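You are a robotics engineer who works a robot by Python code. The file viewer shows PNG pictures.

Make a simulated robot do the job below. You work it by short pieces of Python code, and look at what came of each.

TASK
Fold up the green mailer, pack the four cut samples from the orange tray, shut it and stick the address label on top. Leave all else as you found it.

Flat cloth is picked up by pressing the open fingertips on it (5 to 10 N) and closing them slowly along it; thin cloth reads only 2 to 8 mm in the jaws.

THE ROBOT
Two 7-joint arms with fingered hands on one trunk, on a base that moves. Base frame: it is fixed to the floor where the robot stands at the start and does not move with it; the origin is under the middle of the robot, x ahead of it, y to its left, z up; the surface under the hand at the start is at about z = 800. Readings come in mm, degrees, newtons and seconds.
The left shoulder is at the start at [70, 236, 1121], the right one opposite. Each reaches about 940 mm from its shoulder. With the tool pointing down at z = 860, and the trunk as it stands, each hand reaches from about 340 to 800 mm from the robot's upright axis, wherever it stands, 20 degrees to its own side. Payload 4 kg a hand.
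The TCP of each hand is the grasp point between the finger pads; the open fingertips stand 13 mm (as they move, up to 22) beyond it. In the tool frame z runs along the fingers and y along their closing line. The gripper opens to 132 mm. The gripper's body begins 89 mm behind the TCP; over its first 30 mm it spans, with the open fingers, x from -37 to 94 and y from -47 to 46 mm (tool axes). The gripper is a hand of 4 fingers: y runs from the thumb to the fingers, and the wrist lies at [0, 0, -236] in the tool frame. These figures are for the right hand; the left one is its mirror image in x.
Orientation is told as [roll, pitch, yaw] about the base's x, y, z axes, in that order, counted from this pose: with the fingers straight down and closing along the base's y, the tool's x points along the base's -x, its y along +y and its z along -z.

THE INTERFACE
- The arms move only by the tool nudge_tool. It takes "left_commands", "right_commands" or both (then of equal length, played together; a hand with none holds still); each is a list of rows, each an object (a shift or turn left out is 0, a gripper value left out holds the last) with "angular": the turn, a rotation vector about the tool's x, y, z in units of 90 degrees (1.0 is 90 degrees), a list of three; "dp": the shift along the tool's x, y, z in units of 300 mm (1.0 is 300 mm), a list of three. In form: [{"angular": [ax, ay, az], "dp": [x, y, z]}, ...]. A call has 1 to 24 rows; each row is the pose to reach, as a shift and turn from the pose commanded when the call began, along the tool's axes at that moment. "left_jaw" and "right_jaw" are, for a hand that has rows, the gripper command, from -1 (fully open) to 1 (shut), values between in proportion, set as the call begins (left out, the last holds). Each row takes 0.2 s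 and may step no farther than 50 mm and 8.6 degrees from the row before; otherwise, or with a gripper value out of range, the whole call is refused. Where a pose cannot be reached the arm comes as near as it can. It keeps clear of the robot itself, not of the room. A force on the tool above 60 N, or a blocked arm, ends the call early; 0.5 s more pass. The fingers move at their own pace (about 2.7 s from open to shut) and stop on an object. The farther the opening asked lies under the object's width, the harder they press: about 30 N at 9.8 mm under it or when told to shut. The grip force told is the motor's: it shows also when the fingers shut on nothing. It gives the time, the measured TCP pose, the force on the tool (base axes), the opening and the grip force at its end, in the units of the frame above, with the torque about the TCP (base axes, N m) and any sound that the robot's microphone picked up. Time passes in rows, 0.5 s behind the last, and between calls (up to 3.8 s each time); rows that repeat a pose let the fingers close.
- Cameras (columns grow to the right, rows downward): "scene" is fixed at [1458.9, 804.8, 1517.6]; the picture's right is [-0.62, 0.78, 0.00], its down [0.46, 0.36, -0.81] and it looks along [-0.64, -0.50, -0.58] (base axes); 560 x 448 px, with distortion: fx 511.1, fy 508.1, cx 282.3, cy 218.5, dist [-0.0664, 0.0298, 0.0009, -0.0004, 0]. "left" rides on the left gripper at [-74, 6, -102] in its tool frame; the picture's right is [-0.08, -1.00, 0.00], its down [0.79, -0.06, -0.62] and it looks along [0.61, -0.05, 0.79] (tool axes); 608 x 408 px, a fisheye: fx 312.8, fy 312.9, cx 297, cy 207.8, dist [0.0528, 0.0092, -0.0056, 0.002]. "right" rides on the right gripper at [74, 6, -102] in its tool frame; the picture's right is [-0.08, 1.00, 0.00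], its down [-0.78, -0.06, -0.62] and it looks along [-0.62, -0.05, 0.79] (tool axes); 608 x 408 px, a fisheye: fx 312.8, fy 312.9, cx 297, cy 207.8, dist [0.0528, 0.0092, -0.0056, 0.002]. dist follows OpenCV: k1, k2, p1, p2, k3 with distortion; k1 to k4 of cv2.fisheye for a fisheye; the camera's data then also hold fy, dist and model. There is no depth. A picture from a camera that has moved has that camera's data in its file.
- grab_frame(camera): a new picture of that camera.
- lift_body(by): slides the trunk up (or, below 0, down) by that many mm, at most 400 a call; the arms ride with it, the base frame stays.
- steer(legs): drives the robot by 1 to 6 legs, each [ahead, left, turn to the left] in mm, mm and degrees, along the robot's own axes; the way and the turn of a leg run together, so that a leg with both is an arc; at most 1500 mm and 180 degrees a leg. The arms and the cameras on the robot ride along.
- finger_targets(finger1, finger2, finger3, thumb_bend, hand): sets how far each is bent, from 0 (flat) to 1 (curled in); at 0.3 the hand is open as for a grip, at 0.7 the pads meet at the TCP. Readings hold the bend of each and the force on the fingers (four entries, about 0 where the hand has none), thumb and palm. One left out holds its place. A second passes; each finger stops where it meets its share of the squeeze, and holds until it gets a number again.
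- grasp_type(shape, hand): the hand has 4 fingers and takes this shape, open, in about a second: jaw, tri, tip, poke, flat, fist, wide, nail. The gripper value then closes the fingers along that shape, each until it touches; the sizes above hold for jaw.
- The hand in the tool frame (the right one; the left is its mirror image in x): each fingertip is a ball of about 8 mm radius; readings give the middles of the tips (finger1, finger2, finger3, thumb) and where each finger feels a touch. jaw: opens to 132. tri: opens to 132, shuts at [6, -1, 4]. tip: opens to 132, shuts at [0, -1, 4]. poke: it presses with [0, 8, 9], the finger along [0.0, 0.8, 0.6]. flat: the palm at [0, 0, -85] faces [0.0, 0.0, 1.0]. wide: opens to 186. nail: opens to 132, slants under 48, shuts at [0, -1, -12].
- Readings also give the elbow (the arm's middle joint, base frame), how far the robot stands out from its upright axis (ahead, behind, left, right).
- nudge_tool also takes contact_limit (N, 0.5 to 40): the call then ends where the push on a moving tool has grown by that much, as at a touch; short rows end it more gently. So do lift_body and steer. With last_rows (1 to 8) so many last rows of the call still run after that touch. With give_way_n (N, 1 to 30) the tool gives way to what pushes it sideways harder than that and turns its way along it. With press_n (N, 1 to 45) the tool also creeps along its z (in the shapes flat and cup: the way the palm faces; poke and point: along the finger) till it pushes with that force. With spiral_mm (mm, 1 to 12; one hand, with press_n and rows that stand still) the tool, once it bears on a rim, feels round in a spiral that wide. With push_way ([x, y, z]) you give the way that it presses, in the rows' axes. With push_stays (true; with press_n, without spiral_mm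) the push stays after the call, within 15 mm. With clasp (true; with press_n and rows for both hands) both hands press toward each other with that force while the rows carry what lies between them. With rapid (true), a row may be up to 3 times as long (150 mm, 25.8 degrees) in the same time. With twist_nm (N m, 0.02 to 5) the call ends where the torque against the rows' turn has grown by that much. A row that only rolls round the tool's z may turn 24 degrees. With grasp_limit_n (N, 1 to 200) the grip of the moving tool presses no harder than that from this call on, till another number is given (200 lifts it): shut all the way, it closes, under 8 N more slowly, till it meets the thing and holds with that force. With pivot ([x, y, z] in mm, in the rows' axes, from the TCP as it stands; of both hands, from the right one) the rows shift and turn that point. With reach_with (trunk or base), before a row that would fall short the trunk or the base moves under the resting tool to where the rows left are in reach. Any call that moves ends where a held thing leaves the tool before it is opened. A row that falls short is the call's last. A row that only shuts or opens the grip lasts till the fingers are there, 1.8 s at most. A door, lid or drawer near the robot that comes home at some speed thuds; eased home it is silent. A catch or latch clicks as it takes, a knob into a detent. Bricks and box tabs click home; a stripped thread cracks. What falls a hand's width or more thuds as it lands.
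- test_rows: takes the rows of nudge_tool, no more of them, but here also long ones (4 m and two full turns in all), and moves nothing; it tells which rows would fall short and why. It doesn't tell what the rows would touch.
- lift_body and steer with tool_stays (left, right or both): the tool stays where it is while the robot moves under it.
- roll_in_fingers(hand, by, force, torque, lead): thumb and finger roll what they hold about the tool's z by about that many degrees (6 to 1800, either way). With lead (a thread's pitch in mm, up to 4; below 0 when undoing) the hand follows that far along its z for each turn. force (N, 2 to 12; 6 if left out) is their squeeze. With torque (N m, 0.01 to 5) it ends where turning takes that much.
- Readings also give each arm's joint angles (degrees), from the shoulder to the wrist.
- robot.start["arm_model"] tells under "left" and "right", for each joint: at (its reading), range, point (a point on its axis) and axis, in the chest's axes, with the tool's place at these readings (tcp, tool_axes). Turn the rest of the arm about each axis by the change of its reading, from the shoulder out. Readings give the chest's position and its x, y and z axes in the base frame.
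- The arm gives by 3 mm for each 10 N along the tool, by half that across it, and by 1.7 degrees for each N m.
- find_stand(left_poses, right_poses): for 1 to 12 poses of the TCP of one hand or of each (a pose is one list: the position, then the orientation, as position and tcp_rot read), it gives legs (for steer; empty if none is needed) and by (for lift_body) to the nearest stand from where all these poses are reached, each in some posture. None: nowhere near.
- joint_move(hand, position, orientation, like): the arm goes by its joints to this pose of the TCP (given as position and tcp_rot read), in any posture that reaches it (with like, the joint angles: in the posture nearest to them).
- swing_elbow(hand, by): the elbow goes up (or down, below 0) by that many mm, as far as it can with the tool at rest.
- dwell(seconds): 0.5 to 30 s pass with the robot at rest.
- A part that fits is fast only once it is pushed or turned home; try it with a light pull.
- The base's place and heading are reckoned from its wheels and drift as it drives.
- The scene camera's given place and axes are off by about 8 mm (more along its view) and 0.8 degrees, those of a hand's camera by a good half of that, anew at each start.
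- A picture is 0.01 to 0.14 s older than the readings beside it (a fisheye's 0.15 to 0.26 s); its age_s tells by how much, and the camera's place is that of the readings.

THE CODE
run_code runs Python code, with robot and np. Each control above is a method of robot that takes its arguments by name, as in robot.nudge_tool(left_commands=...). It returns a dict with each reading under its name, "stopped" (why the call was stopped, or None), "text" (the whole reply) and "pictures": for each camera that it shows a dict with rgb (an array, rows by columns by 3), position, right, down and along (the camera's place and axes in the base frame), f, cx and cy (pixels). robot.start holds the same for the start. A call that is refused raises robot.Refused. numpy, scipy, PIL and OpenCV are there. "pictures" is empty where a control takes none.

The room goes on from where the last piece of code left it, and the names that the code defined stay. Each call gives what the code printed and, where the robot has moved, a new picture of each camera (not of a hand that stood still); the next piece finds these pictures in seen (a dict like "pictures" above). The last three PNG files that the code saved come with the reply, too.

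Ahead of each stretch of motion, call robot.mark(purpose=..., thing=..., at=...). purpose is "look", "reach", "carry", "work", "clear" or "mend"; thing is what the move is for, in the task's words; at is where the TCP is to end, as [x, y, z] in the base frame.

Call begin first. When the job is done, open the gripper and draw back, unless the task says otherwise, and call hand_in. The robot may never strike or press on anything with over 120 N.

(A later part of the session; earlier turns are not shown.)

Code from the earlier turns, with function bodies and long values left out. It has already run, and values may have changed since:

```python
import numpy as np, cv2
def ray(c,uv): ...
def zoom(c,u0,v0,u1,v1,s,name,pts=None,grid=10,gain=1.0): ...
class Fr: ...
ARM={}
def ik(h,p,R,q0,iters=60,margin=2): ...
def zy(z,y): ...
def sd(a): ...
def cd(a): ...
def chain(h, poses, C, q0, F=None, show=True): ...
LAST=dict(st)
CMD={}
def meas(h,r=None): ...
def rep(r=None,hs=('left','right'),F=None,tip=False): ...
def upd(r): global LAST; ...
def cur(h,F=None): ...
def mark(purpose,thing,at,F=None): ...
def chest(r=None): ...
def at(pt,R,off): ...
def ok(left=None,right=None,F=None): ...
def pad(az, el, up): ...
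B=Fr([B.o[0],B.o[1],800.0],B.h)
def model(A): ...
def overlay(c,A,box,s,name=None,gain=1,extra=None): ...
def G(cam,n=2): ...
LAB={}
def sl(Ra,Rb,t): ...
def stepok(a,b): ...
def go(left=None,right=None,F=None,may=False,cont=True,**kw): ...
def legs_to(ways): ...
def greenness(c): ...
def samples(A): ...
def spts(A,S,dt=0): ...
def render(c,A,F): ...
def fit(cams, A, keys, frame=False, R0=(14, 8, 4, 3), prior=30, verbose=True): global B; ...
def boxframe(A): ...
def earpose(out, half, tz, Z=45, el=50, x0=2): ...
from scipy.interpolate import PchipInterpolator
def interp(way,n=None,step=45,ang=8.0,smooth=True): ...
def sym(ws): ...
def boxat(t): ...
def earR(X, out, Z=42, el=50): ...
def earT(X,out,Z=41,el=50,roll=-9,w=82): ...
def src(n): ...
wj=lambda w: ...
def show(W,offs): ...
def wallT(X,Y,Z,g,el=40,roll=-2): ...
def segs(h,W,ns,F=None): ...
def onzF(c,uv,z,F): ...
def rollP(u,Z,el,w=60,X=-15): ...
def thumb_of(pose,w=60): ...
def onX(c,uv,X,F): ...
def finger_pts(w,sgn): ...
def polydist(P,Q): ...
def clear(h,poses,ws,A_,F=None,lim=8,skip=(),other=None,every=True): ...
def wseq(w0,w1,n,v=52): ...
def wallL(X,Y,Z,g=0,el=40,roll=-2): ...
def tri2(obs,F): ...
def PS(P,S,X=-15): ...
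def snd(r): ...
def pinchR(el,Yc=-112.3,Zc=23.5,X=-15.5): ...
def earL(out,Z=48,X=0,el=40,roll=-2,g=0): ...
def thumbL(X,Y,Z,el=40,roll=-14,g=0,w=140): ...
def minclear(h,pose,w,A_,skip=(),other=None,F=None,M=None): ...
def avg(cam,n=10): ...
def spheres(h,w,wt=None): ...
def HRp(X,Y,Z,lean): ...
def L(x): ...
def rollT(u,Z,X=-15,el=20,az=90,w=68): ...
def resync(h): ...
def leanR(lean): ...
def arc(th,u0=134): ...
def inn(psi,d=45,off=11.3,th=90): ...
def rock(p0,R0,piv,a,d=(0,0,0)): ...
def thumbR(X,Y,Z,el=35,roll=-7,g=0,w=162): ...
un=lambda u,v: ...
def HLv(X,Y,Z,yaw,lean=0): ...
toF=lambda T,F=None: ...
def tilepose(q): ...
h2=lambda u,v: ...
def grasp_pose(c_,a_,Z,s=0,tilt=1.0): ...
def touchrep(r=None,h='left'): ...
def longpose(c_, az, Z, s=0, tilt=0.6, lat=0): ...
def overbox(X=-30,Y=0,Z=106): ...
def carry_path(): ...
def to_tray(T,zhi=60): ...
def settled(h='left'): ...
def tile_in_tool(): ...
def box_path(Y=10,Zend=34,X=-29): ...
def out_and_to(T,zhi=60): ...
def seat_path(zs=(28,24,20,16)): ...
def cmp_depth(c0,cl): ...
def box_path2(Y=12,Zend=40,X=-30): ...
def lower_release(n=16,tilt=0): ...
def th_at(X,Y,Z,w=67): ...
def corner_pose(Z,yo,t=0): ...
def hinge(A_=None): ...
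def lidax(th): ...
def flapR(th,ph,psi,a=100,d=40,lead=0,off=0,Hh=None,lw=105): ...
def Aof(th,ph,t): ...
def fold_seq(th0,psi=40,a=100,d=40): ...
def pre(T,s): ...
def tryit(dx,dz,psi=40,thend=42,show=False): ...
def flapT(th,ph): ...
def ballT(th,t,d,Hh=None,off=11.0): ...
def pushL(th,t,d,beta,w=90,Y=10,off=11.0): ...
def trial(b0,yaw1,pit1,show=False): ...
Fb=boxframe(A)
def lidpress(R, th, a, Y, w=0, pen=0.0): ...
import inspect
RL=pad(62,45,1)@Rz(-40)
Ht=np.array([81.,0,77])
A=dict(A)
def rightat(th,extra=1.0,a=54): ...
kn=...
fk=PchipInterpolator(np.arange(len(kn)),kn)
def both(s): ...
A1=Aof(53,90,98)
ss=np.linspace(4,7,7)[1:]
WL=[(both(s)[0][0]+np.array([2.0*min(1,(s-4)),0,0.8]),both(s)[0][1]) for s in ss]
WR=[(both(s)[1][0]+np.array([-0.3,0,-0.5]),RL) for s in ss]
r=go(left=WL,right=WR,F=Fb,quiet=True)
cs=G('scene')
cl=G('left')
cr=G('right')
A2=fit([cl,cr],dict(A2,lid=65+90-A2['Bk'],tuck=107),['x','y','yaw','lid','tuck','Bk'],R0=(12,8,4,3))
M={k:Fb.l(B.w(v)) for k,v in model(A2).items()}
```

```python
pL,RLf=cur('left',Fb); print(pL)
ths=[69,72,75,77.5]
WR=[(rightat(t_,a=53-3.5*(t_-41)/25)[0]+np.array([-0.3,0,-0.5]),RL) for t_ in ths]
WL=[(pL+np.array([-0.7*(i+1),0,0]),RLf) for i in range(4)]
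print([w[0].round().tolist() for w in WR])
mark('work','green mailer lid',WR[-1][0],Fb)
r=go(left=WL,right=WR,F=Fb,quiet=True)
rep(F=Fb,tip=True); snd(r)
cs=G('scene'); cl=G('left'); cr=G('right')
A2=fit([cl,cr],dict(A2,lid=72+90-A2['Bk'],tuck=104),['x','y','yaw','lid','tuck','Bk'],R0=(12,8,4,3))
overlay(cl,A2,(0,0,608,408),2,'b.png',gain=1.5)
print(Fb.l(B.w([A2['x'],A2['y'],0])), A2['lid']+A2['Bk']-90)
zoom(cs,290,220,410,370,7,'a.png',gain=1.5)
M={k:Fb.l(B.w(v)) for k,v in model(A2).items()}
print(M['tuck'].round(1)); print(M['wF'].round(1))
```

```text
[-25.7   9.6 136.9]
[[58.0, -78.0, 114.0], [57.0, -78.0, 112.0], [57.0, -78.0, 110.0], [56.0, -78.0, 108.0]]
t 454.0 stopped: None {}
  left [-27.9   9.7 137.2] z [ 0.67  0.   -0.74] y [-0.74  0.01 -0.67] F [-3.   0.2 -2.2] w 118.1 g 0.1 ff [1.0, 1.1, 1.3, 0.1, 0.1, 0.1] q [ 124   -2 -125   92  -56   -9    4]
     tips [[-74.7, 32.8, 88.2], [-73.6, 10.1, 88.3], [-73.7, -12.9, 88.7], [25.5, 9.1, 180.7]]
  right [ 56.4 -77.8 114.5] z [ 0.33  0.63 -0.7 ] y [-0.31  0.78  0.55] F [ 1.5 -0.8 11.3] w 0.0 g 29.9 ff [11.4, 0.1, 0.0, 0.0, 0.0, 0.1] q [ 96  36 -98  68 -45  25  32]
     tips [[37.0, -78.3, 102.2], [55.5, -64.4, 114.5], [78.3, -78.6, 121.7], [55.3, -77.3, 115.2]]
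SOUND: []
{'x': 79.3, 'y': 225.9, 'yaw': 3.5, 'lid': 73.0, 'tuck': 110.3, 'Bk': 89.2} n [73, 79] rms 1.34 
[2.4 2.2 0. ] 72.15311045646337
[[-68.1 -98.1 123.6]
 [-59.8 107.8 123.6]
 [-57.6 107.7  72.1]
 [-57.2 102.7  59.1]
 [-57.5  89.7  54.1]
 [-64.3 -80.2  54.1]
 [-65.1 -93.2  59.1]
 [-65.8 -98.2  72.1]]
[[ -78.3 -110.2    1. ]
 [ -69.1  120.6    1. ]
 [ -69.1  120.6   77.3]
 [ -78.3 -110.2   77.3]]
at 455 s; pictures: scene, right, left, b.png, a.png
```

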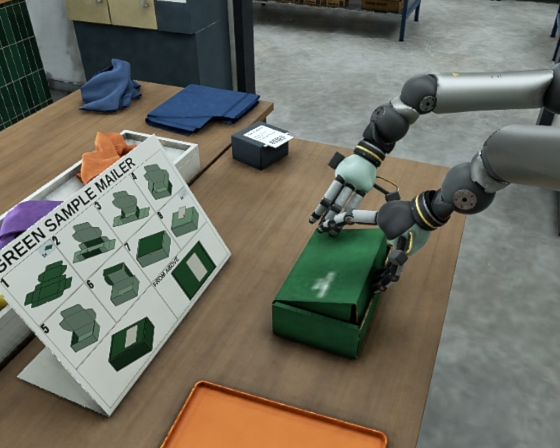

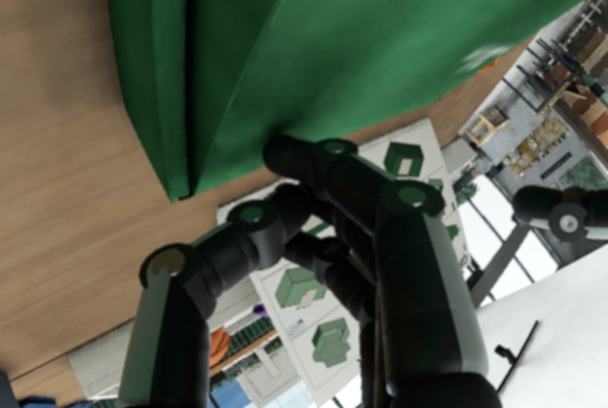

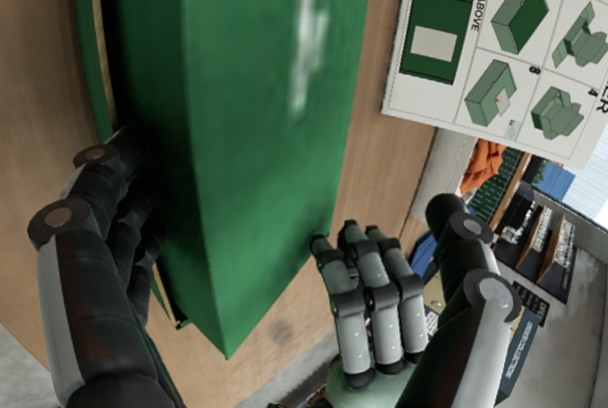

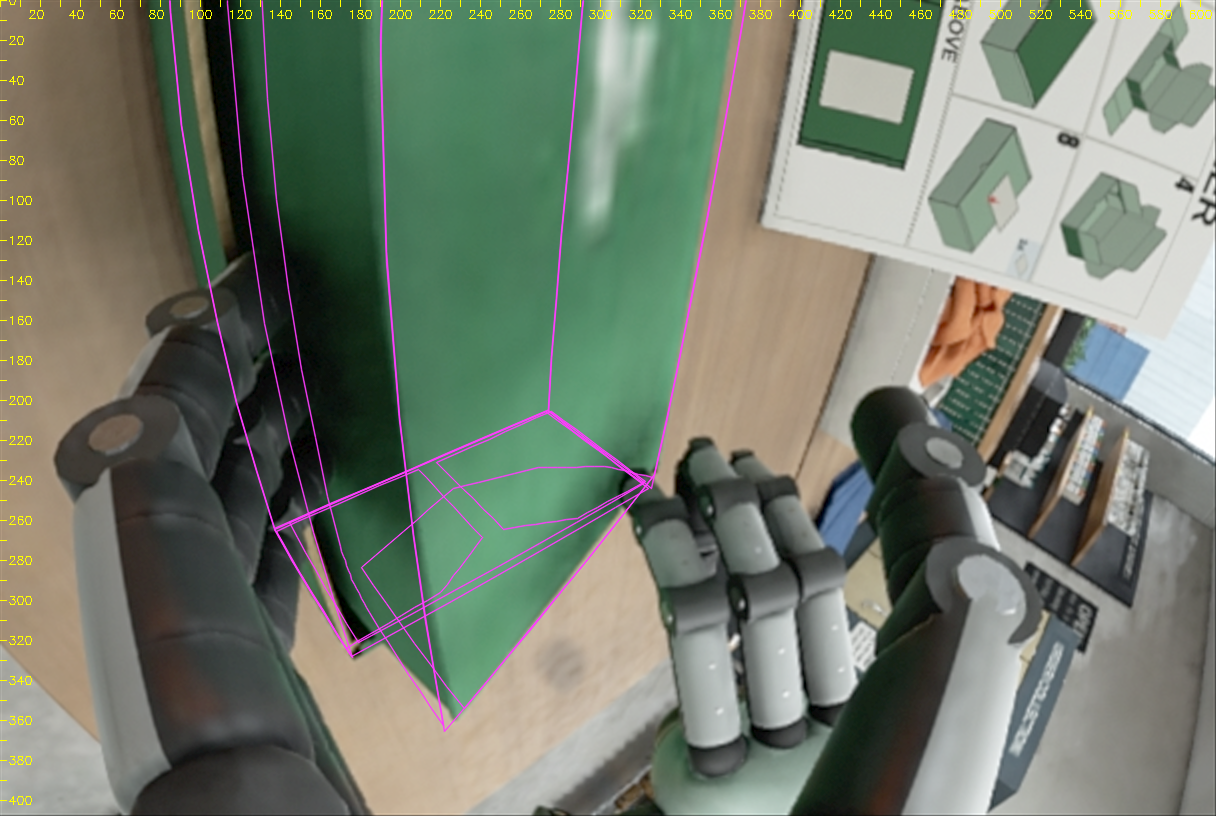

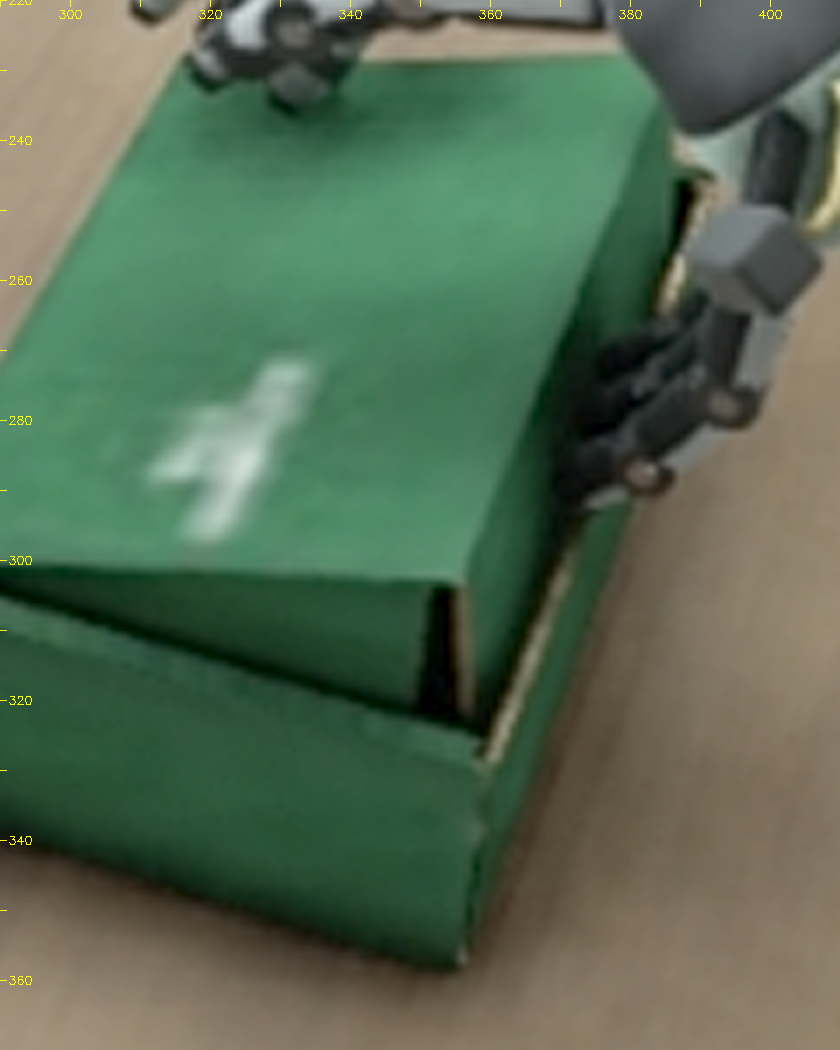

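```python
def ballpose(X,Z,be,w=118,Y=10):
    R=zy([sd(be),0,-cd(be)],[-cd(be),0,-sd(be)]); f=finger_pts(w,1)[0]
    return at(np.array([X,Y,Z],float),R,[0,f[0],f[1]])
A=dict(A,x=76.4,y=222.0,yaw=5.3,Bk=86.2)
a_=Aof(72,90,104)
W=interp([cur('left',Fb),ballpose(-87,95,42),ballpose(-89,125,37),ballpose(-66,146,31),ballpose(-44,137,28)],step=20,ang=5)
print(len(W)); clear('left',W,118,a_,other=[(cur('right',Fb),0)],lim=12)
Wd=[]
for th in (75,79,83,86,88,90,91.5):
    ea,en=lidax(th); c=Ht+132*ea-10.5*en; Wd.append(ballpose(c[0],c[2],28,Y=10-(th-75)*0))
clear('left',Wd[-2:],118,Aof(90,90,90),other=[(cur('right',Fb),0)],lim=12)
print(ok(left=W+Wd,F=Fb))
```

```text
5
0 [-40  10 149] w118 
1 [-39  10 169] w118 
2 [-24  10 182] w118 
3 [ -4  10 184] w118 
4 [ 13  10 173] w118 lid:f1.0 9
0 [  6  10 123] w118 lid:f1.0 1
1 [  6  10 120] w118 lid:f1.0 -3; tuck:f1.0 11
True
at 457 s; pictures: scene
```

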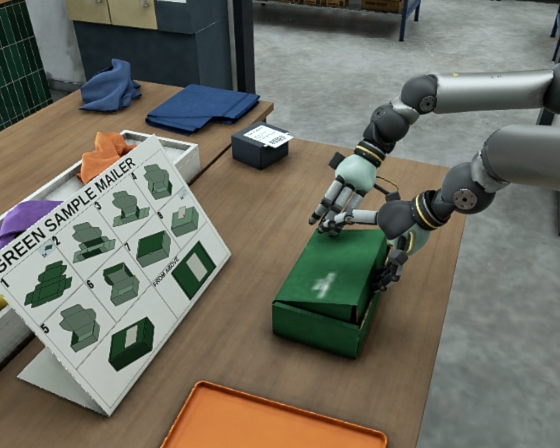

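```python
W=interp([cur('left',Fb),ballpose(-87,95,42),ballpose(-89,125,37),ballpose(-66,146,31),ballpose(-44,137,28)],n=6,step=20,ang=5)
mark('reach','green mailer lid',W[-1][0],Fb)
r=go(left=W,F=Fb,quiet=True); rep(F=Fb,tip=True)
mark('work','green mailer lid',Wd[-1][0],Fb)
r=go(left=Wd,F=Fb,contact_limit=14,quiet=True); rep(F=Fb,tip=True); snd(r)
cs=G('scene'); zoom(cs,260,200,410,370,6,'a.png',gain=1.5)
```

```text
t 458.9 stopped: None {}
  left [ 15.2   9.4 174.9] z [ 0.48 -0.   -0.88] y [-0.88 -0.   -0.48] F [-0.5  0.3  0. ] w 117.2 g 0.0 ff [0.0, 0.0, 0.1, 0.0, 0.1, 0.0] q [ 123   -5 -124   68  -59   16  -13]
     tips [[-42.0, 31.6, 138.2], [-40.8, 8.9, 138.2], [-40.5, -14.1, 138.9], [77.4, 9.6, 204.5]]
  right [ 56.4 -78.5 109.9] z [ 0.32  0.63 -0.71] y [-0.31  0.78  0.55] F [ 0.8 -1.4  6.5] w 0.0 g 30.5 ff [6.4, 0.0, 0.0, 0.0, 0.0, 0.1] q [ 96  36 -98  68 -45  25  32]
     tips [[37.0, -78.9, 97.8], [54.7, -64.0, 111.5], [78.3, -79.2, 116.9], [56.1, -77.0, 111.8]]
t 461.9 stopped: None {}
  left [  3.7  11.2 119.6] z [ 0.47  0.   -0.88] y [-0.88 -0.   -0.47] F [-0.3  1.1  2.8] w 117.4 g 0.1 ff [0.1, 0.0, 2.9, 0.0, 0.0, 0.0] q [ 119   -5 -126   72  -56   11  -10]
     tips [[-54.0, 33.5, 83.8], [-53.7, 11.2, 83.1], [-52.4, -11.8, 84.2], [66.4, 11.3, 148.3]]
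  right [ 54.9 -77.4 107. ] z [ 0.33  0.62 -0.71] y [-0.31  0.78  0.54] F [ 0.2 -0.4  0.7] w 0.0 g 30.0 ff [0.0, 0.0, 0.0, 0.0, 0.0, 0.0] q [ 95  36 -98  68 -44  25  32]
     tips [[35.8, -78.0, 94.1], [54.2, -64.5, 107.3], [76.7, -75.3, 114.9], [54.6, -76.4, 106.8]]
SOUND: []
at 462 s; pictures: scene, right, left, a.png
```

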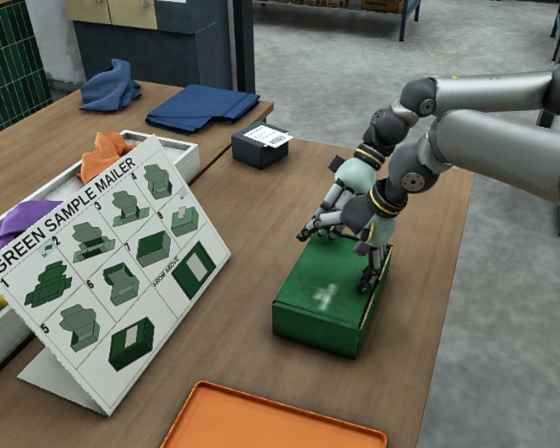

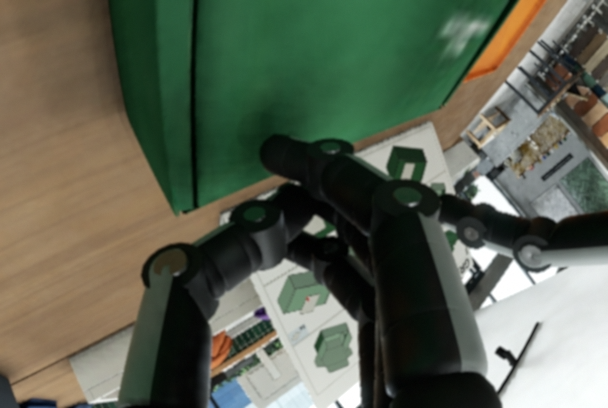

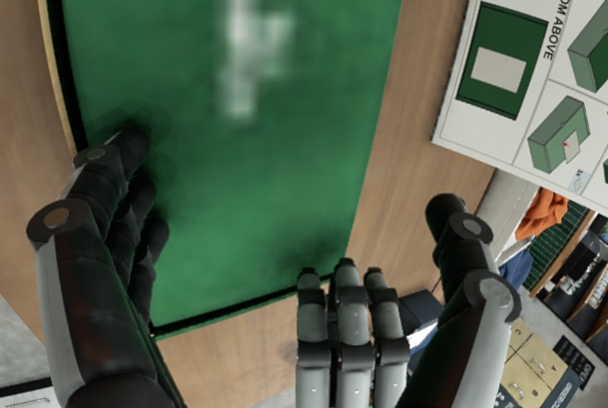

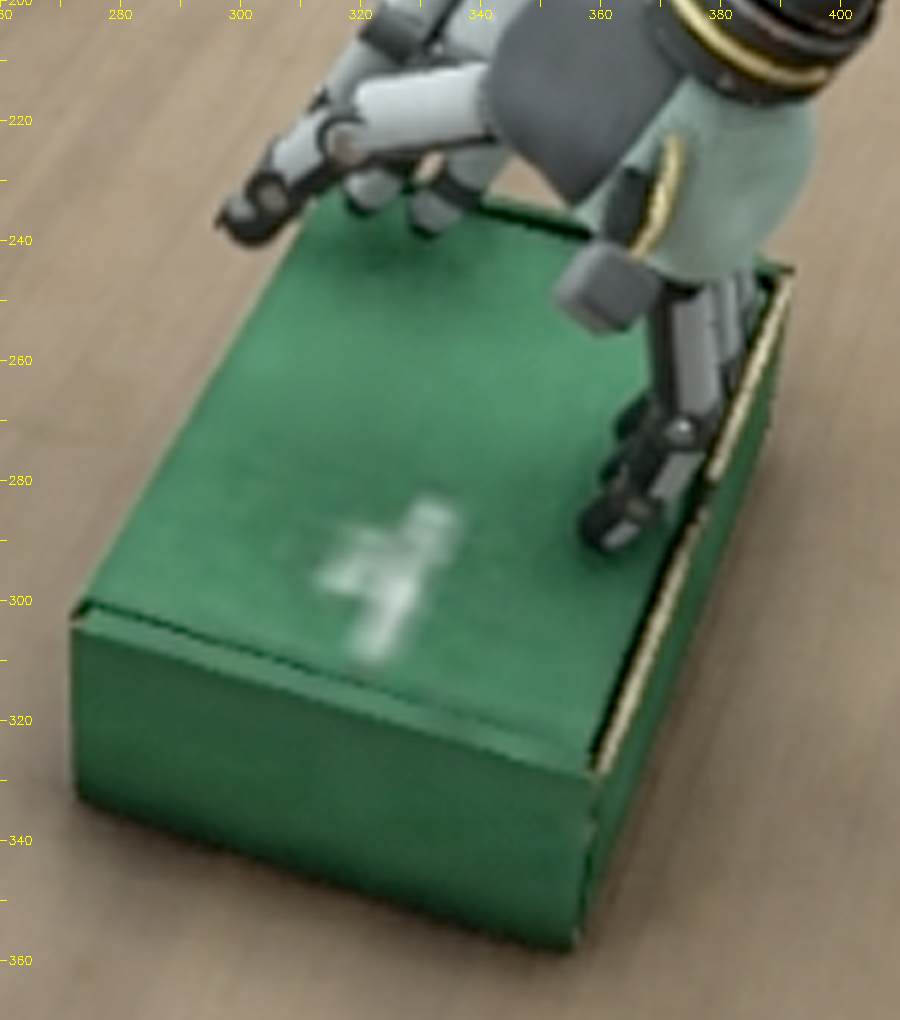

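```python
pL,RLf=cur('left',Fb); print(pL)
mark('work','green mailer lid',pL+[0,0,-6],Fb)
r=go(left=[(pL+[0,0,-d],RLf) for d in (2,4,6)],F=Fb,contact_limit=5,quiet=True); rep(F=Fb,tip=True); snd(r)
cs=G('scene'); zoom(cs,260,200,410,370,6,'a.png',gain=1.5)
```

```text
[  5.6  10.  119.9]
t 463.8 stopped: stopped in row 3 (left hand): the force on the tool changed by as much as was asked; the commanded pose now lies on the row's line, as far along as the tool got {}
  left [  3.9  11.3 119.3] z [ 0.46  0.01 -0.89] y [-0.89 -0.   -0.46] F [0.6 0.1 1.7] w 117.9 g 0.1 ff [0.0, 0.1, 1.5, 0.0, 0.0, 0.0] q [ 119   -5 -126   72  -56   12  -10]
     tips [[-54.1, 33.6, 83.9], [-54.2, 11.4, 83.8], [-54.1, -12.0, 83.4], [66.6, 11.3, 147.7]]
  right [ 54.8 -77.4 106.9] z [ 0.33  0.62 -0.71] y [-0.31  0.78  0.54] F [ 0.3 -0.4  0.7] w 0.0 g 30.3 ff [0.1, 0.0, 0.0, 0.0, 0.0, 0.0] q [ 95  36 -98  68 -44  25  32]
     tips [[35.9, -76.4, 92.2], [54.1, -64.4, 107.2], [76.8, -74.6, 114.3], [54.5, -76.3, 106.7]]
SOUND: []
at 464 s; pictures: scene, a.png
```

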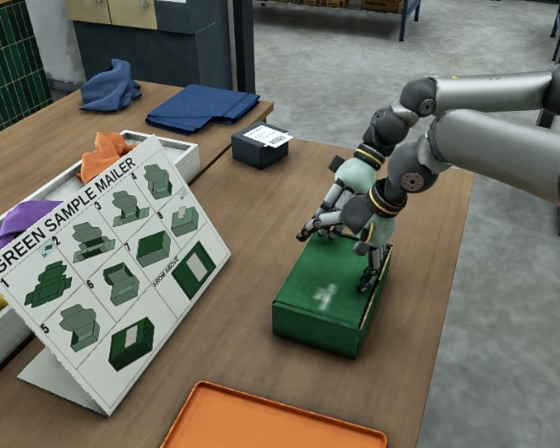

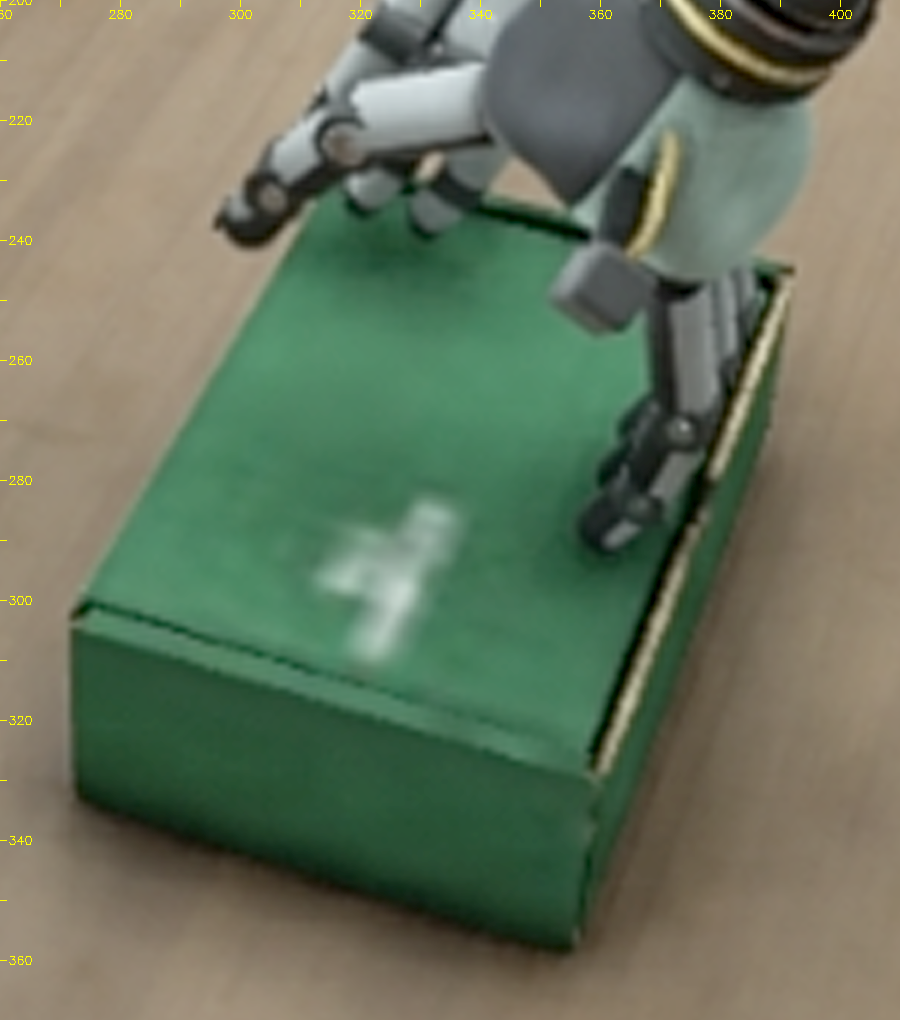

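```python
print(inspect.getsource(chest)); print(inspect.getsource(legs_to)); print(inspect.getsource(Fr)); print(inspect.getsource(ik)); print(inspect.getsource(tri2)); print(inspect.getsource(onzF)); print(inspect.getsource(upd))
print({k:v for k,v in LAST.items() if k not in ('pictures','text') and not k.startswith(('left','right'))})
print(LAB, B.o if hasattr(B,'o') else vars(B))
cl=G('left')
zoom(cs,225,110,305,175,12,'a.png',gain=1.2)
zoom(cl,420,0,608,210,5,'b.png',gain=1.0)
```

```text
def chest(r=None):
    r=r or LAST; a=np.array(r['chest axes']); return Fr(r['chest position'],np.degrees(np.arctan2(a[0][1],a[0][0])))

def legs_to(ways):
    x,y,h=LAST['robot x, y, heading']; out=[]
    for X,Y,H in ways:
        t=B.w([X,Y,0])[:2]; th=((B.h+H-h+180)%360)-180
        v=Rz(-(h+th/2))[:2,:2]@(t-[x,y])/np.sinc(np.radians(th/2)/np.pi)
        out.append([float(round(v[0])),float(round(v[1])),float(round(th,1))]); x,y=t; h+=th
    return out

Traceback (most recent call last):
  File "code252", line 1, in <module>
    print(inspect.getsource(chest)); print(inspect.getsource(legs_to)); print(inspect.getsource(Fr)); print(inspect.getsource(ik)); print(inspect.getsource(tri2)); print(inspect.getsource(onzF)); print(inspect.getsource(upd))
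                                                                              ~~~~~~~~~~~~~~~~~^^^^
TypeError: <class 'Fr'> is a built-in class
at 464 s; pictures: none, as the robot has not moved
```

```python
print({k:v for k,v in LAST.items() if k not in ('pictures','text') and not k.startswith(('left','right'))})
print(LAB, vars(B), vars(Fb))
cl=G('left')
zoom(cs,225,110,305,175,12,'a.png',gain=1.2)
zoom(cl,420,0,608,210,5,'b.png',gain=1.0)
```

```text
{'stopped': "stopped in row 3 (left hand): the force on the tool changed by as much as was asked; the commanded pose now lies on the row's line, as far along as the tool got", 'time': 463.8, 'trunk travel left (down, up)': [-603.0, 337.0], 'robot x, y, heading': [685.2, 1099.8, -73.0], 'stands out': [786.0, 288.0, 299.0, 490.0], 'chest position': [684.3, 1092.4, 1124.2], 'chest axes': [[0.2962, -0.9551, -0.0043], [0.9551, 0.2962, 0.0012], [0.0002, -0.0044, 1.0]], 'stopped in row 3 (left hand)': "the force on the tool changed by as much as was asked; the commanded pose now lies on the row's line, as far along as the tool got"}
{'freeR': array([ 354.6, -235.6,   75.5]), 'freeL': array([ 373.1, -159.6,   74.9]), 'backR': array([ 465.9, -264.6,   76.2]), 'backL': array([ 484.6, -191. ,   75.6])} {'o': array([614. , 450.4, 800. ]), 'h': np.float64(-78.52915036843582), 'R': array([[ 0.2,  1. ,  0. ],
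       [-1. ,  0.2, -0. ],
       [-0. ,  0. ,  1. ]])} {'o': array([848.3, 419.2, 800. ]), 'h': np.float64(-72.737487781629), 'R': array([[ 0.3,  1. ,  0. ],
       [-1. ,  0.3, -0. ],
       [-0. ,  0. ,  1. ]])}
at 466 s; pictures: a.png, b.png
```

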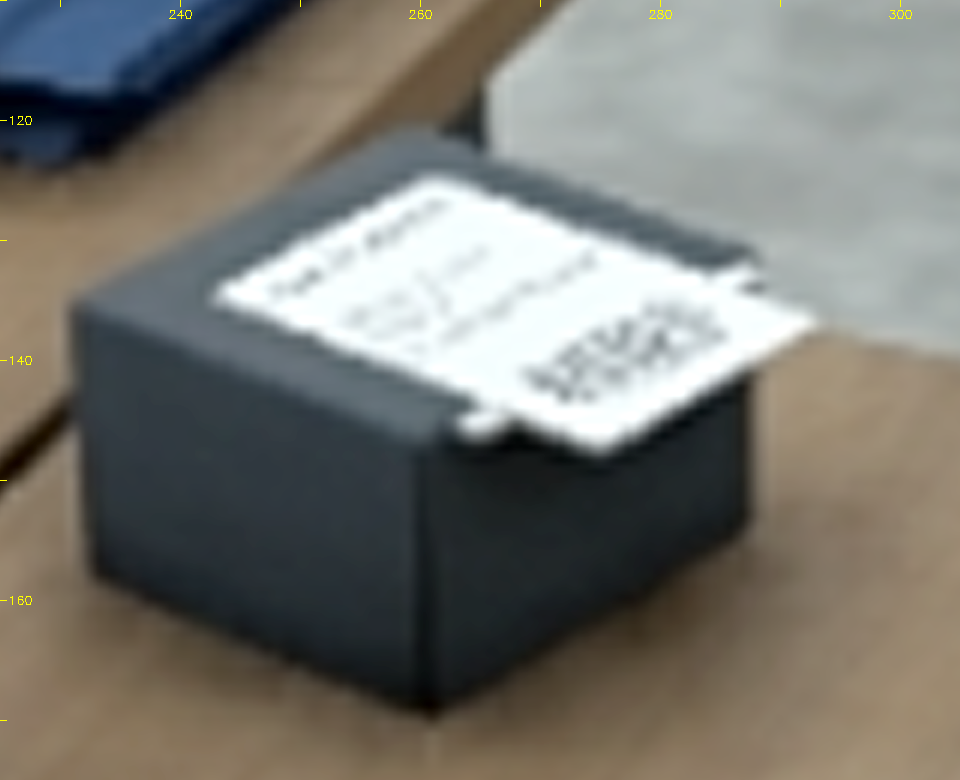

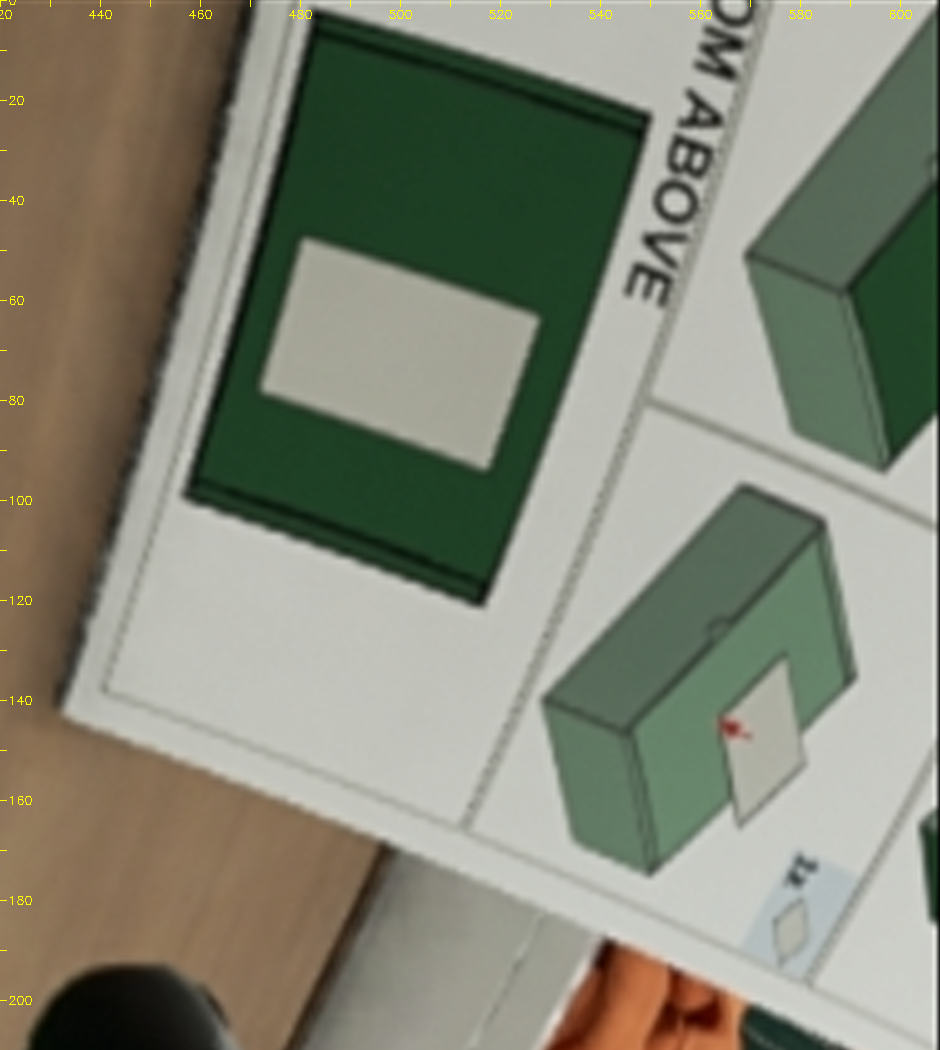

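```python
def nrm(c,uv):
    d=ray(c,np.array(uv,float)); Rm=np.array([c['right'],c['down'],c['along']]); q=d@Rm.T; return q[:,:2]/q[:,2:]
src=nrm(cl,[(550,23),(516.5,121),(456.5,99),(482.5,2.5)]); dst=np.array([(78,117),(78,-117),(-78,-117),(-78,117)],float)
Hh=cv2.getPerspectiveTransform(src.astype(np.float32),dst.astype(np.float32))
q=cv2.perspectiveTransform(nrm(cl,[(528,63),(517.5,94),(472,78),(480.5,47.5)])[None].astype(np.float32),Hh)[0]; print(q,q.mean(0))
# dispenser geometry from the scene camera
for n,uv,z in [('top near-left',(260,146.5),72),('top far-left',(231,136),72),('top back-right',(259,120),72),('top front-right',(288,131),72),('foot',(261,170),0),('foot2',(232.5,158),0),('foot3',(287.5,153.5),0),('bar L',(264,145.5),72),('bar R',(287.5,133),72),('freeL',(275,147.5),75),('freeR',(293.5,136.5),75),('backL',(242.5,134.8),75),('backR',(261,124.5),75)]:
    print(n,onzF(cs,uv,z,B).round(1))
print('robot in B',B.l([*LAST['robot x, y, heading'][:2],800]),LAST['robot x, y, heading'][2]-B.h)
for uv in [(473,172),(450,290),(418,447),(300,139),(400,158)]: print('table edge',uv,onzF(cs,uv,0,B).round())
print(ARM['right']['rng'])
```

```text
[[ 57.3  17.7]
 [ 57.5 -56.8]
 [-56.6 -56.7]
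 [-57.1  17.2]] [  0.3 -19.6]
top near-left [[ 413.  -153.9   72. ]]
top far-left [[ 511.6 -176.    72. ]]
top back-right [[ 488.2 -298.2   72. ]]
top front-right [[ 383.6 -267.4   72. ]]
foot [[ 412.7 -155.4    0. ]]
foot2 [[ 514.9 -182.     0. ]]
foot3 [[ 385.6 -269.5    0. ]]
bar L [[ 405.9 -163.2   72. ]]
bar R [[ 379.9 -255.6   72. ]]
freeL [[ 372.6 -159.9   75. ]]
freeR [[ 354.2 -237.5   75. ]]
backL [[ 483.7 -189.9   75. ]]
backR [[ 466.8 -268.2   75. ]]
robot in B [-622.3  198.9    0. ] 5.529150368435822
table edge (473, 172) [[-111. -385.    0.]]
table edge (450, 290) [[-132.  107.    0.]]
table edge (418, 447) [[-147.  460.    0.]]
table edge (300, 139) [[ 388. -367.    0.]]
table edge (400, 158) [[  88. -378.    0.]]
[[ -66.  170.]
 [ -23.  147.]
 [-147.  147.]
 [   2.  144.]
 [ -84.   84.]
 [-115.  115.]
 [-172.  172.]]
at 466 s; pictures: none, as the robot has not moved
```

```python
Fb=boxframe(A)
LC=np.mean([LAB['freeR'],LAB['freeL']],0); LH=-14.7
def Fl_of(c,h): return Fr(B.w([c[0],c[1],0]),B.h+h)
Fl=Fl_of(LC,LH)
def relp(T,F1,F2): return (F2.l(F1.w(T[0])),F2.R.T@F1.R@T[1])
def chest_at(X,Y,H,z=1124): p=B.w([X,Y,0]); return Fr([p[0],p[1],z],B.h+H)
q0=np.array(LAST['right_joint angles'],float)
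cR=cur('right',Fb)
def trial(X,Y,H,z,up,el,el2,show=False):
    C=chest_at(X,Y,H,z); C0=chest()
    p0=(B.l(C.w(C0.l(CMD['right'][0]))),B.R.T@C.R@C0.R.T@CMD['right'][1])
    Rg=pad(0,el,up); g=relp((np.array([8,0,77.]),Rg),Fl,B); pg=relp((np.array([-70,0,110.]),Rg),Fl,B)
    pl=relp((np.array([-45,-20,108.]),pad(0,el2,up)),Fb,B)
    W=interp([p0,pg,g],step=80,ang=15); W2=interp([g,pg,(pl[0]+[0,0,60],pl[1]),pl],step=80,ang=15)
    q,o=chain('right',W,C,q0,B,show=show); q2,o2=chain('right',W2,C,q,B,show=show)
    return np.max(o,0).round(),q.round(),np.max(o2,0).round(),q2.round()
for st in [(-470,60,0,1124),(-470,0,0,1124),(-470,60,-10,1124),(-470,120,-10,1124),(-470,60,0,1050),(-470,150,0,1124)]:
    for up in (1,-1):
        print(st,up,*trial(*st,up,18,28))
```

```text
Traceback (most recent call last):
  File "code255", line 19, in <module>
    print(st,up,*trial(*st,up,18,28))
                 ~~~~~^^^^^^^^^^^^^^
  File "code255", line 15, in trial
    q,o=chain('right',W,C,q0,B,show=show); q2,o2=chain('right',W2,C,q,B,show=show)
        ~~~~~^^^^^^^^^^^^^^^^^^^^^^^^^^^^
  File "code7", line 43, in chain
    q,ep,er,P=ik(h,C.l(pw),C.R.T@Rw,q,150)
              ~~^^^^^^^^^^^^^^^^^^^^^^^^^^
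  File "code7", line 20, in ik
    pp,RR,P,A=fk(h,q)
              ~~^^^^^
ValueError: could not convert string to float: np.str_('right')
at 466 s; pictures: none, as the robot has not moved
```

```python
print({k:np.shape(v) for k,v in ARM['right'].items()})
import linecache
src=''.join(linecache.getlines('code7')); i=src.find('def fk'); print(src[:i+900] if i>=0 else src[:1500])
```

```text
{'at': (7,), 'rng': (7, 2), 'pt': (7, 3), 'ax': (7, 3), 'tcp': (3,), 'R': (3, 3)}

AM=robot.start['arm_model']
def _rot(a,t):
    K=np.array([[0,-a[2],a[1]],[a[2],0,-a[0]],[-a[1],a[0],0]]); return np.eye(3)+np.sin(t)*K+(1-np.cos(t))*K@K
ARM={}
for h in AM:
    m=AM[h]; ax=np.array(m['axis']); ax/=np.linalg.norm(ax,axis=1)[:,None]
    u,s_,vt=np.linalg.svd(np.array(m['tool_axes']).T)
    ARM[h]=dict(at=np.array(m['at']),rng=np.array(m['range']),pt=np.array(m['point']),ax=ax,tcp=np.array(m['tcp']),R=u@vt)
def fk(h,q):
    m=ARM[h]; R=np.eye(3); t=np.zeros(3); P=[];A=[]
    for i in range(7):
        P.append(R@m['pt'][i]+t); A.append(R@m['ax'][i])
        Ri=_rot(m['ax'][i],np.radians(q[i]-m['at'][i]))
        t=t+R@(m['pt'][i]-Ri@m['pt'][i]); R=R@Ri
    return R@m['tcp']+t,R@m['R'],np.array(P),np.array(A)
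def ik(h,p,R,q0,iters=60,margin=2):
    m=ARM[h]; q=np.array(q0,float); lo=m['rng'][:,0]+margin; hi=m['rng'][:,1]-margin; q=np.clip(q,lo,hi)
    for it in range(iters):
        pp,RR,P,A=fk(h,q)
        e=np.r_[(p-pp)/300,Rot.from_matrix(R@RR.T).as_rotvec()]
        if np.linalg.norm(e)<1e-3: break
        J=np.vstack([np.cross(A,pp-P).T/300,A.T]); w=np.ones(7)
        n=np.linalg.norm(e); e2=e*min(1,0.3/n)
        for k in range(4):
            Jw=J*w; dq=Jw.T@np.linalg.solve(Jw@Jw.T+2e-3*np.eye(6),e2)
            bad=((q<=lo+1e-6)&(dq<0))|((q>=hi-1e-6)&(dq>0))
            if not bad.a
at 466 s; pictures: none, as the robot has not moved
```

```python
exec(src[src.find('def fk'):src.find('def ik')])
C=chest(); print(C.w(fk('right',q0)[0]),meas('right')[0])
for st in [(-470,60,0,1124),(-470,0,0,1124),(-470,60,-10,1124),(-470,120,-10,1124),(-470,60,0,1050),(-470,150,0,1124)]:
    for up in (1,-1):
        print(st,up,*trial(*st,up,18,28))
```

```text
[789.3 344.8 914.1] [790.7 343.9 906.9]
(-470, 60, 0, 1124) 1 [0. 0.] [ 67.  37. -82.  79.   2. -56.  87.] [0. 0.] [  58.    4.  -83.  114.   -9. -106.   89.]
(-470, 60, 0, 1124) -1 [0. 0.] [ 105.   19. -144.   77.  -25.  -46.  -19.] [13.  4.] [ 119.  -21. -115.  110.  -82.  -35.   40.]
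(-470, 0, 0, 1124) 1 [0. 0.] [ 68.  30. -84.  77.   3. -61.  87.] [0. 0.] [  62.   -6.  -88.  104.   -1. -105.   86.]
(-470, 0, 0, 1124) -1 [0. 0.] [ 104.   10. -143.   74.  -34.  -45.   -9.] [23.  6.] [ 112.  -21. -109.  100.  -82.  -39.   28.]
(-470, 60, -10, 1124) 1 [0. 0.] [ 69.  20. -83.  66.   1. -50.  84.] [0. 0.] [  59.   -5.  -86.  108.   -8. -100.   86.]
(-470, 60, -10, 1124) -1 [0. 0.] [ 101.    4. -141.   64.  -24.  -39.  -20.] [17.  5.] [ 108.  -21. -106.  103.  -82.  -46.   23.]
(-470, 120, -10, 1124) 1 [0. 0.] [ 69.  26. -82.  67.  -0. -45.  84.] [0. 0.] [  54.    4.  -79.  117.  -21. -100.   91.]
(-470, 120, -10, 1124) -1 [0. 0.] [ 101.   12. -142.   66.  -16.  -38.  -28.] [6. 2.] [ 117.  -21. -112.  112.  -82.  -42.   36.]
(-470, 60, 0, 1050) 1 [0. 0.] [ 79.  39. -85.  83. -18. -58. 104.] [13.  2.] [  57.   -1.  -73.  117.   -8. -112.   78.]
(-470, 60, 0, 1050) -1 [0. 0.] [ 112.   22. -139.   82.  -31.  -43.  -20.] [3. 1.] [ 132.  -21. -109.  111.  -82.  -25.   41.]
(-470, 150, 0, 1124) 1 [0. 0.] [ 67.  45. -81.  78.  -0. -47.  88.] [0. 0.] [  39.   12.  -60.  127.  -44. -106.  100.]
(-470, 150, 0, 1124) -1 [0. 0.] [ 104.   32. -143.   78.  -11.  -43.  -35.] [1. 0.] [ 127.  -21. -123.  124.  -82.  -36.   57.]
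at 466 s; pictures: none, as the robot has not moved
```

```python
for st in [(-622,199,5.5,1124),(-540,199,5.5,1124),(-520,150,5.5,1124),(-530,130,0,1124),(-520,100,0,1124),(-500,150,0,1124),(-520,100,5.5,1124)]:
    print(st,*trial(*st,1,18,28))
S,N=spheres('right',0); print([(n,s.round().tolist()) for s,n in zip(S,N)])
print(finger_pts(0,1),finger_pts(0,-1),finger_pts(24,-1))
```

```text
(-622, 199, 5.5, 1124) [14.  0.] [ 68.  24. -51.  23.  -1. -17.  58.] [0. 0.] [ 47.  28. -56. 116. -21. -83.  81.]
(-540, 199, 5.5, 1124) [0. 0.] [ 69.  46. -81.  61.  -3. -34.  90.] [0. 0.] [  27.    7.  -29.  125.  -82. -101.  110.]
(-520, 150, 5.5, 1124) [0. 0.] [ 68.  47. -81.  70.  -2. -42.  91.] [0. 0.] [  33.    9.  -43.  123.  -66. -105.  108.]
(-530, 130, 0, 1124) [0. 0.] [ 69.  33. -80.  60.  -2. -40.  87.] [0. 0.] [ 48.  12. -63. 116. -39. -98. 100.]
(-520, 100, 0, 1124) [0. 0.] [ 69.  33. -80.  64.  -1. -45.  87.] [0. 0.] [ 53.   9. -71. 114. -27. -99.  95.]
(-500, 150, 0, 1124) [0. 0.] [ 68.  40. -80.  70.  -1. -43.  88.] [0. 0.] [  41.   11.  -58.  123.  -48. -102.  102.]
(-520, 100, 5.5, 1124) [0. 0.] [ 68.  42. -81.  71.  -1. -48.  90.] [0. 0.] [  48.   12.  -64.  118.  -36. -103.   99.]
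[('f1.0', [23.0, 11.0, 5.0, 8.0]), ('f1.1', [23.0, 16.0, -1.0, 8.0]), ('f1.2', [23.0, 21.0, -8.0, 8.0]), ('f1.3', [23.0, 26.0, -14.0, 10.0]), ('f1.4', [23.0, 30.0, -21.0, 10.0]), ('f1.5', [23.0, 33.0, -28.0, 10.0]), ('f1.6', [23.0, 36.0, -34.0, 10.0]), ('f1.7', [23.0, 40.0, -41.0, 11.0]), ('f1.8', [23.0, 39.0, -50.0, 11.0]), ('f1.9', [23.0, 38.0, -59.0, 11.0]), ('f1.10', [23.0, 36.0, -69.0, 11.0]), ('f1.11', [23.0, 35.0, -78.0, 11.0]), ('f2.0', [0.0, 11.0, 5.0, 8.0]), ('f2.1', [0.0, 16.0, -1.0, 8.0]), ('f2.2', [0.0, 21.0, -8.0, 8.0]), ('f2.3', [0.0, 26.0, -14.0, 10.0]), ('f2.4', [0.0, 30.0, -21.0, 10.0]), ('f2.5', [0.0, 33.0, -28.0, 10.0]), ('f2.6', [0.0, 36.0, -34.0, 10.0]), ('f2.7', [0.0, 40.0, -41.0, 11.0]), ('f2.8', [0.0, 39.0, -50.0, 11.0]), ('f2.9', [0.0, 38.0, -59.0, 11.0]), ('f2.10', [0.0, 36.0, -69.0, 11.0]), ('f2.11', [0.0, 35.0, -78.0, 11.0]), ('f3.0', [-23.0, 11.0, 5.0, 8.0]), ('f3.1', [-23.0, 16.0, -1.0, 8.0]), ('f3.2', [-23.0, 21.0, -8.0, 8.0]), ('f3.3', [-23.0, 26.0, -14.0, 10.0]), ('f3.4', [-23.0, 30.0, -21.0, 10.0]), ('f3.5', [-23.0, 33.0, -28.0, 10.0]), ('f3.6', [-23.0, 36.0, -34.0, 10.0]), ('f3.7', [-23.0, 40.0, -41.0, 11.0]), ('f3.8', [-23.0, 39.0, -50.0, 11.0]), ('f3.9', [-23.0, 38.0, -59.0, 11.0]), ('f3.10', [-23.0, 36.0, -69.0, 11.0]), ('f3.11', [-23.0, 35.0, -78.0, 11.0]), ('th.0', [0.0, -13.0, 4.0, 8.0]), ('th.1', [0.0, -18.0, -2.0, 8.0]), ('th.2', [0.0, -23.0, -9.0, 8.0]), ('th.3', [0.0, -28.0, -15.0, 10.0]), ('th.4', [0.0, -32.0, -22.0, 10.0]), ('th.5', [0.0, -35.0, -28.0, 10.0]), ('th.6', [0.0, -38.0, -35.0, 10.0]), ('th.7', [0.0, -42.0, -42.0, 11.0]), ('th.8', [0.0, -41.0, -51.0, 11.0]), ('th.9', [0.0, -40.0, -60.0, 11.0]), ('th.10', [0.0, -38.0, -70.0, 11.0]), ('th.11', [0.0, -37.0, -79.0, 11.0]), ('palm', [-14.0, -22.0, -108.0, 24.0]), ('palm',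 [-14.0, 0.0, -108.0, 24.0]), ('palm', [-14.0, 22.0, -108.0, 24.0]), ('palm', [14.0, -22.0, -108.0, 24.0]), ('palm', [14.0, 0.0, -108.0, 24.0]), ('palm', [14.0, 22.0, -108.0, 24.0]), ('wrist', [0.0, 0.0, -130.0, 36.0]), ('wrist', [0.0, 0.0, -155.0, 33.0]), ('wrist', [0.0, 0.0, -185.0, 35.0]), ('wrist', [0.0, 0.0, -236.0, 48.0]), ('cam', [50.0, 6.0, -118.0, 8.0]), ('cam', [62.0, 6.0, -114.0, 8.0]), ('cam', [80.0, 6.0, -108.0, 17.0]), ('sidebox', [-44.0, 0.0, -120.0, 11.0]), ('sidebox', [-44.0, 0.0, -134.0, 11.0])]
[(np.float64(11.0), np.float64(5.0), 8), (np.float64(16.0), np.float64(-1.3333333333333321), 8.5), (np.float64(21.0), np.float64(-7.666666666666665), 8.5), (np.float64(26.0), np.float64(-14.0), 9.5), (np.float64(29.5), np.float64(-20.75), 9.5), (np.float64(33.0), np.float64(-27.5), 9.5), (np.float64(36.5), np.float64(-34.25), 9.5), (np.float64(40.0), np.float64(-41.0), 11), (np.float64(38.8), np.float64(-50.2), 11), (np.float64(37.6), np.float64(-59.400000000000006), 11), (np.float64(36.4), np.float64(-68.60000000000001), 11), (np.float64(35.2), np.float64(-77.80000000000001), 11)] [(np.float64(-13.0), np.float64(4.0), 8), (np.float64(-18.0), np.float64(-2.333333333333333), 8.5), (np.float64(-23.0), np.float64(-8.666666666666666), 8.5), (np.float64(-28.0), np.float64(-15.0), 9.5), (np.float64(-31.5), np.float64(-21.75), 9.5), (np.float64(-35.0), np.float64(-28.5), 9.5), (np.float64(-38.5), np.float64(-35.25), 9.5), (np.float64(-42.0), np.float64(-42.0), 11), (np.float64(-40.800000000000004), np.float64(-51.2), 11), (np.float64(-39.6), np.float64(-60.400000000000006), 11), (np.float64(-38.4), np.float64(-69.60000000000001), 11), (np.float64(-37.2), np.float64(-78.80000000000001), 11)] [(np.float64(-22.0), np.float64(4.0), 8), (np.float64(-26.67857142857143), np.float64(-2.5476190476190466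), 8.5), (np.float64(-31.357142857142854), np.float64(-9.095238095238093), 8.5), (np.float64(-36.035714285714285), np.float64(-15.642857142857142), 9.5), (np.float64(-38.8125), np.float64(-23.035714285714285), 9.5), (np.float64(-41.58928571428571), np.float64(-30.42857142857143), 9.5), (np.float64(-44.36607142857142), np.float64(-37.82142857142857), 9.5), (np.float64(-47.14285714285714), np.float64(-45.214285714285715), 11), (np.float64(-44.91428571428572), np.float64(-53.77142857142857), 11), (np.float64(-42.68571428571428), np.float64(-62.328571428571436), 11), (np.float64(-40.457142857142856), np.float64(-70.8857142857143), 11), (np.float64(-38.22857142857143), np.float64(-79.44285714285715), 11)]
at 466 s; pictures: none, as the robot has not moved
```

```python
CMD['right']=(settled('right'),meas('right')[1]) 
pL,RLf=cur('left',Fb); pR,RR=cur('right',Fb); print(pL,pR)
WL=[(pL+d,RLf) for d in np.array([[0,0,8],[0,2,24],[0,8,48.]])]
WR=[(pR+d,RR) for d in np.array([[0,-2,10],[0,-14,28],[0,-40,48.]])]
mark('clear','green mailer lid',WL[-1][0],Fb)
r=go(left=WL,right=WR,F=Fb,quiet=True); rep(F=Fb,tip=True); snd(r)
cs=G('scene'); zoom(cs,260,200,410,370,6,'a.png',gain=1.5)
```

```text
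[  4.6  12.6 118.9] [ 56.7 -74.9 105.6]
t 470.3 stopped: None {}
  left [  3.9  21.2 167.6] z [ 0.46  0.01 -0.89] y [-0.89 -0.01 -0.46] F [-0.   0.2 -0.7] w 117.5 g 0.0 ff [0.0, 0.0, 0.0, 0.0, 0.0, 0.0] q [ 124   -3 -124   73  -59   15  -12]
     tips [[-54.1, 43.0, 131.9], [-54.0, 20.8, 131.9], [-52.6, -2.6, 132.3], [66.6, 21.9, 196.2]]
  right [  55.6 -116.4  157.7] z [ 0.32  0.63 -0.71] y [-0.32  0.78  0.54] F [ 0.4  0.1 -0.2] w 0.0 g 30.0 ff [0.1, 0.0, 0.1, 0.1, 0.0, 0.1] q [100  39 -98  67 -50  30  30]
     tips [[36.7, -117.5, 143.9], [54.8, -103.4, 158.0], [76.4, -115.6, 166.0], [55.2, -115.2, 158.7]]
SOUND: []
at 471 s; pictures: scene, right, left, a.png
```

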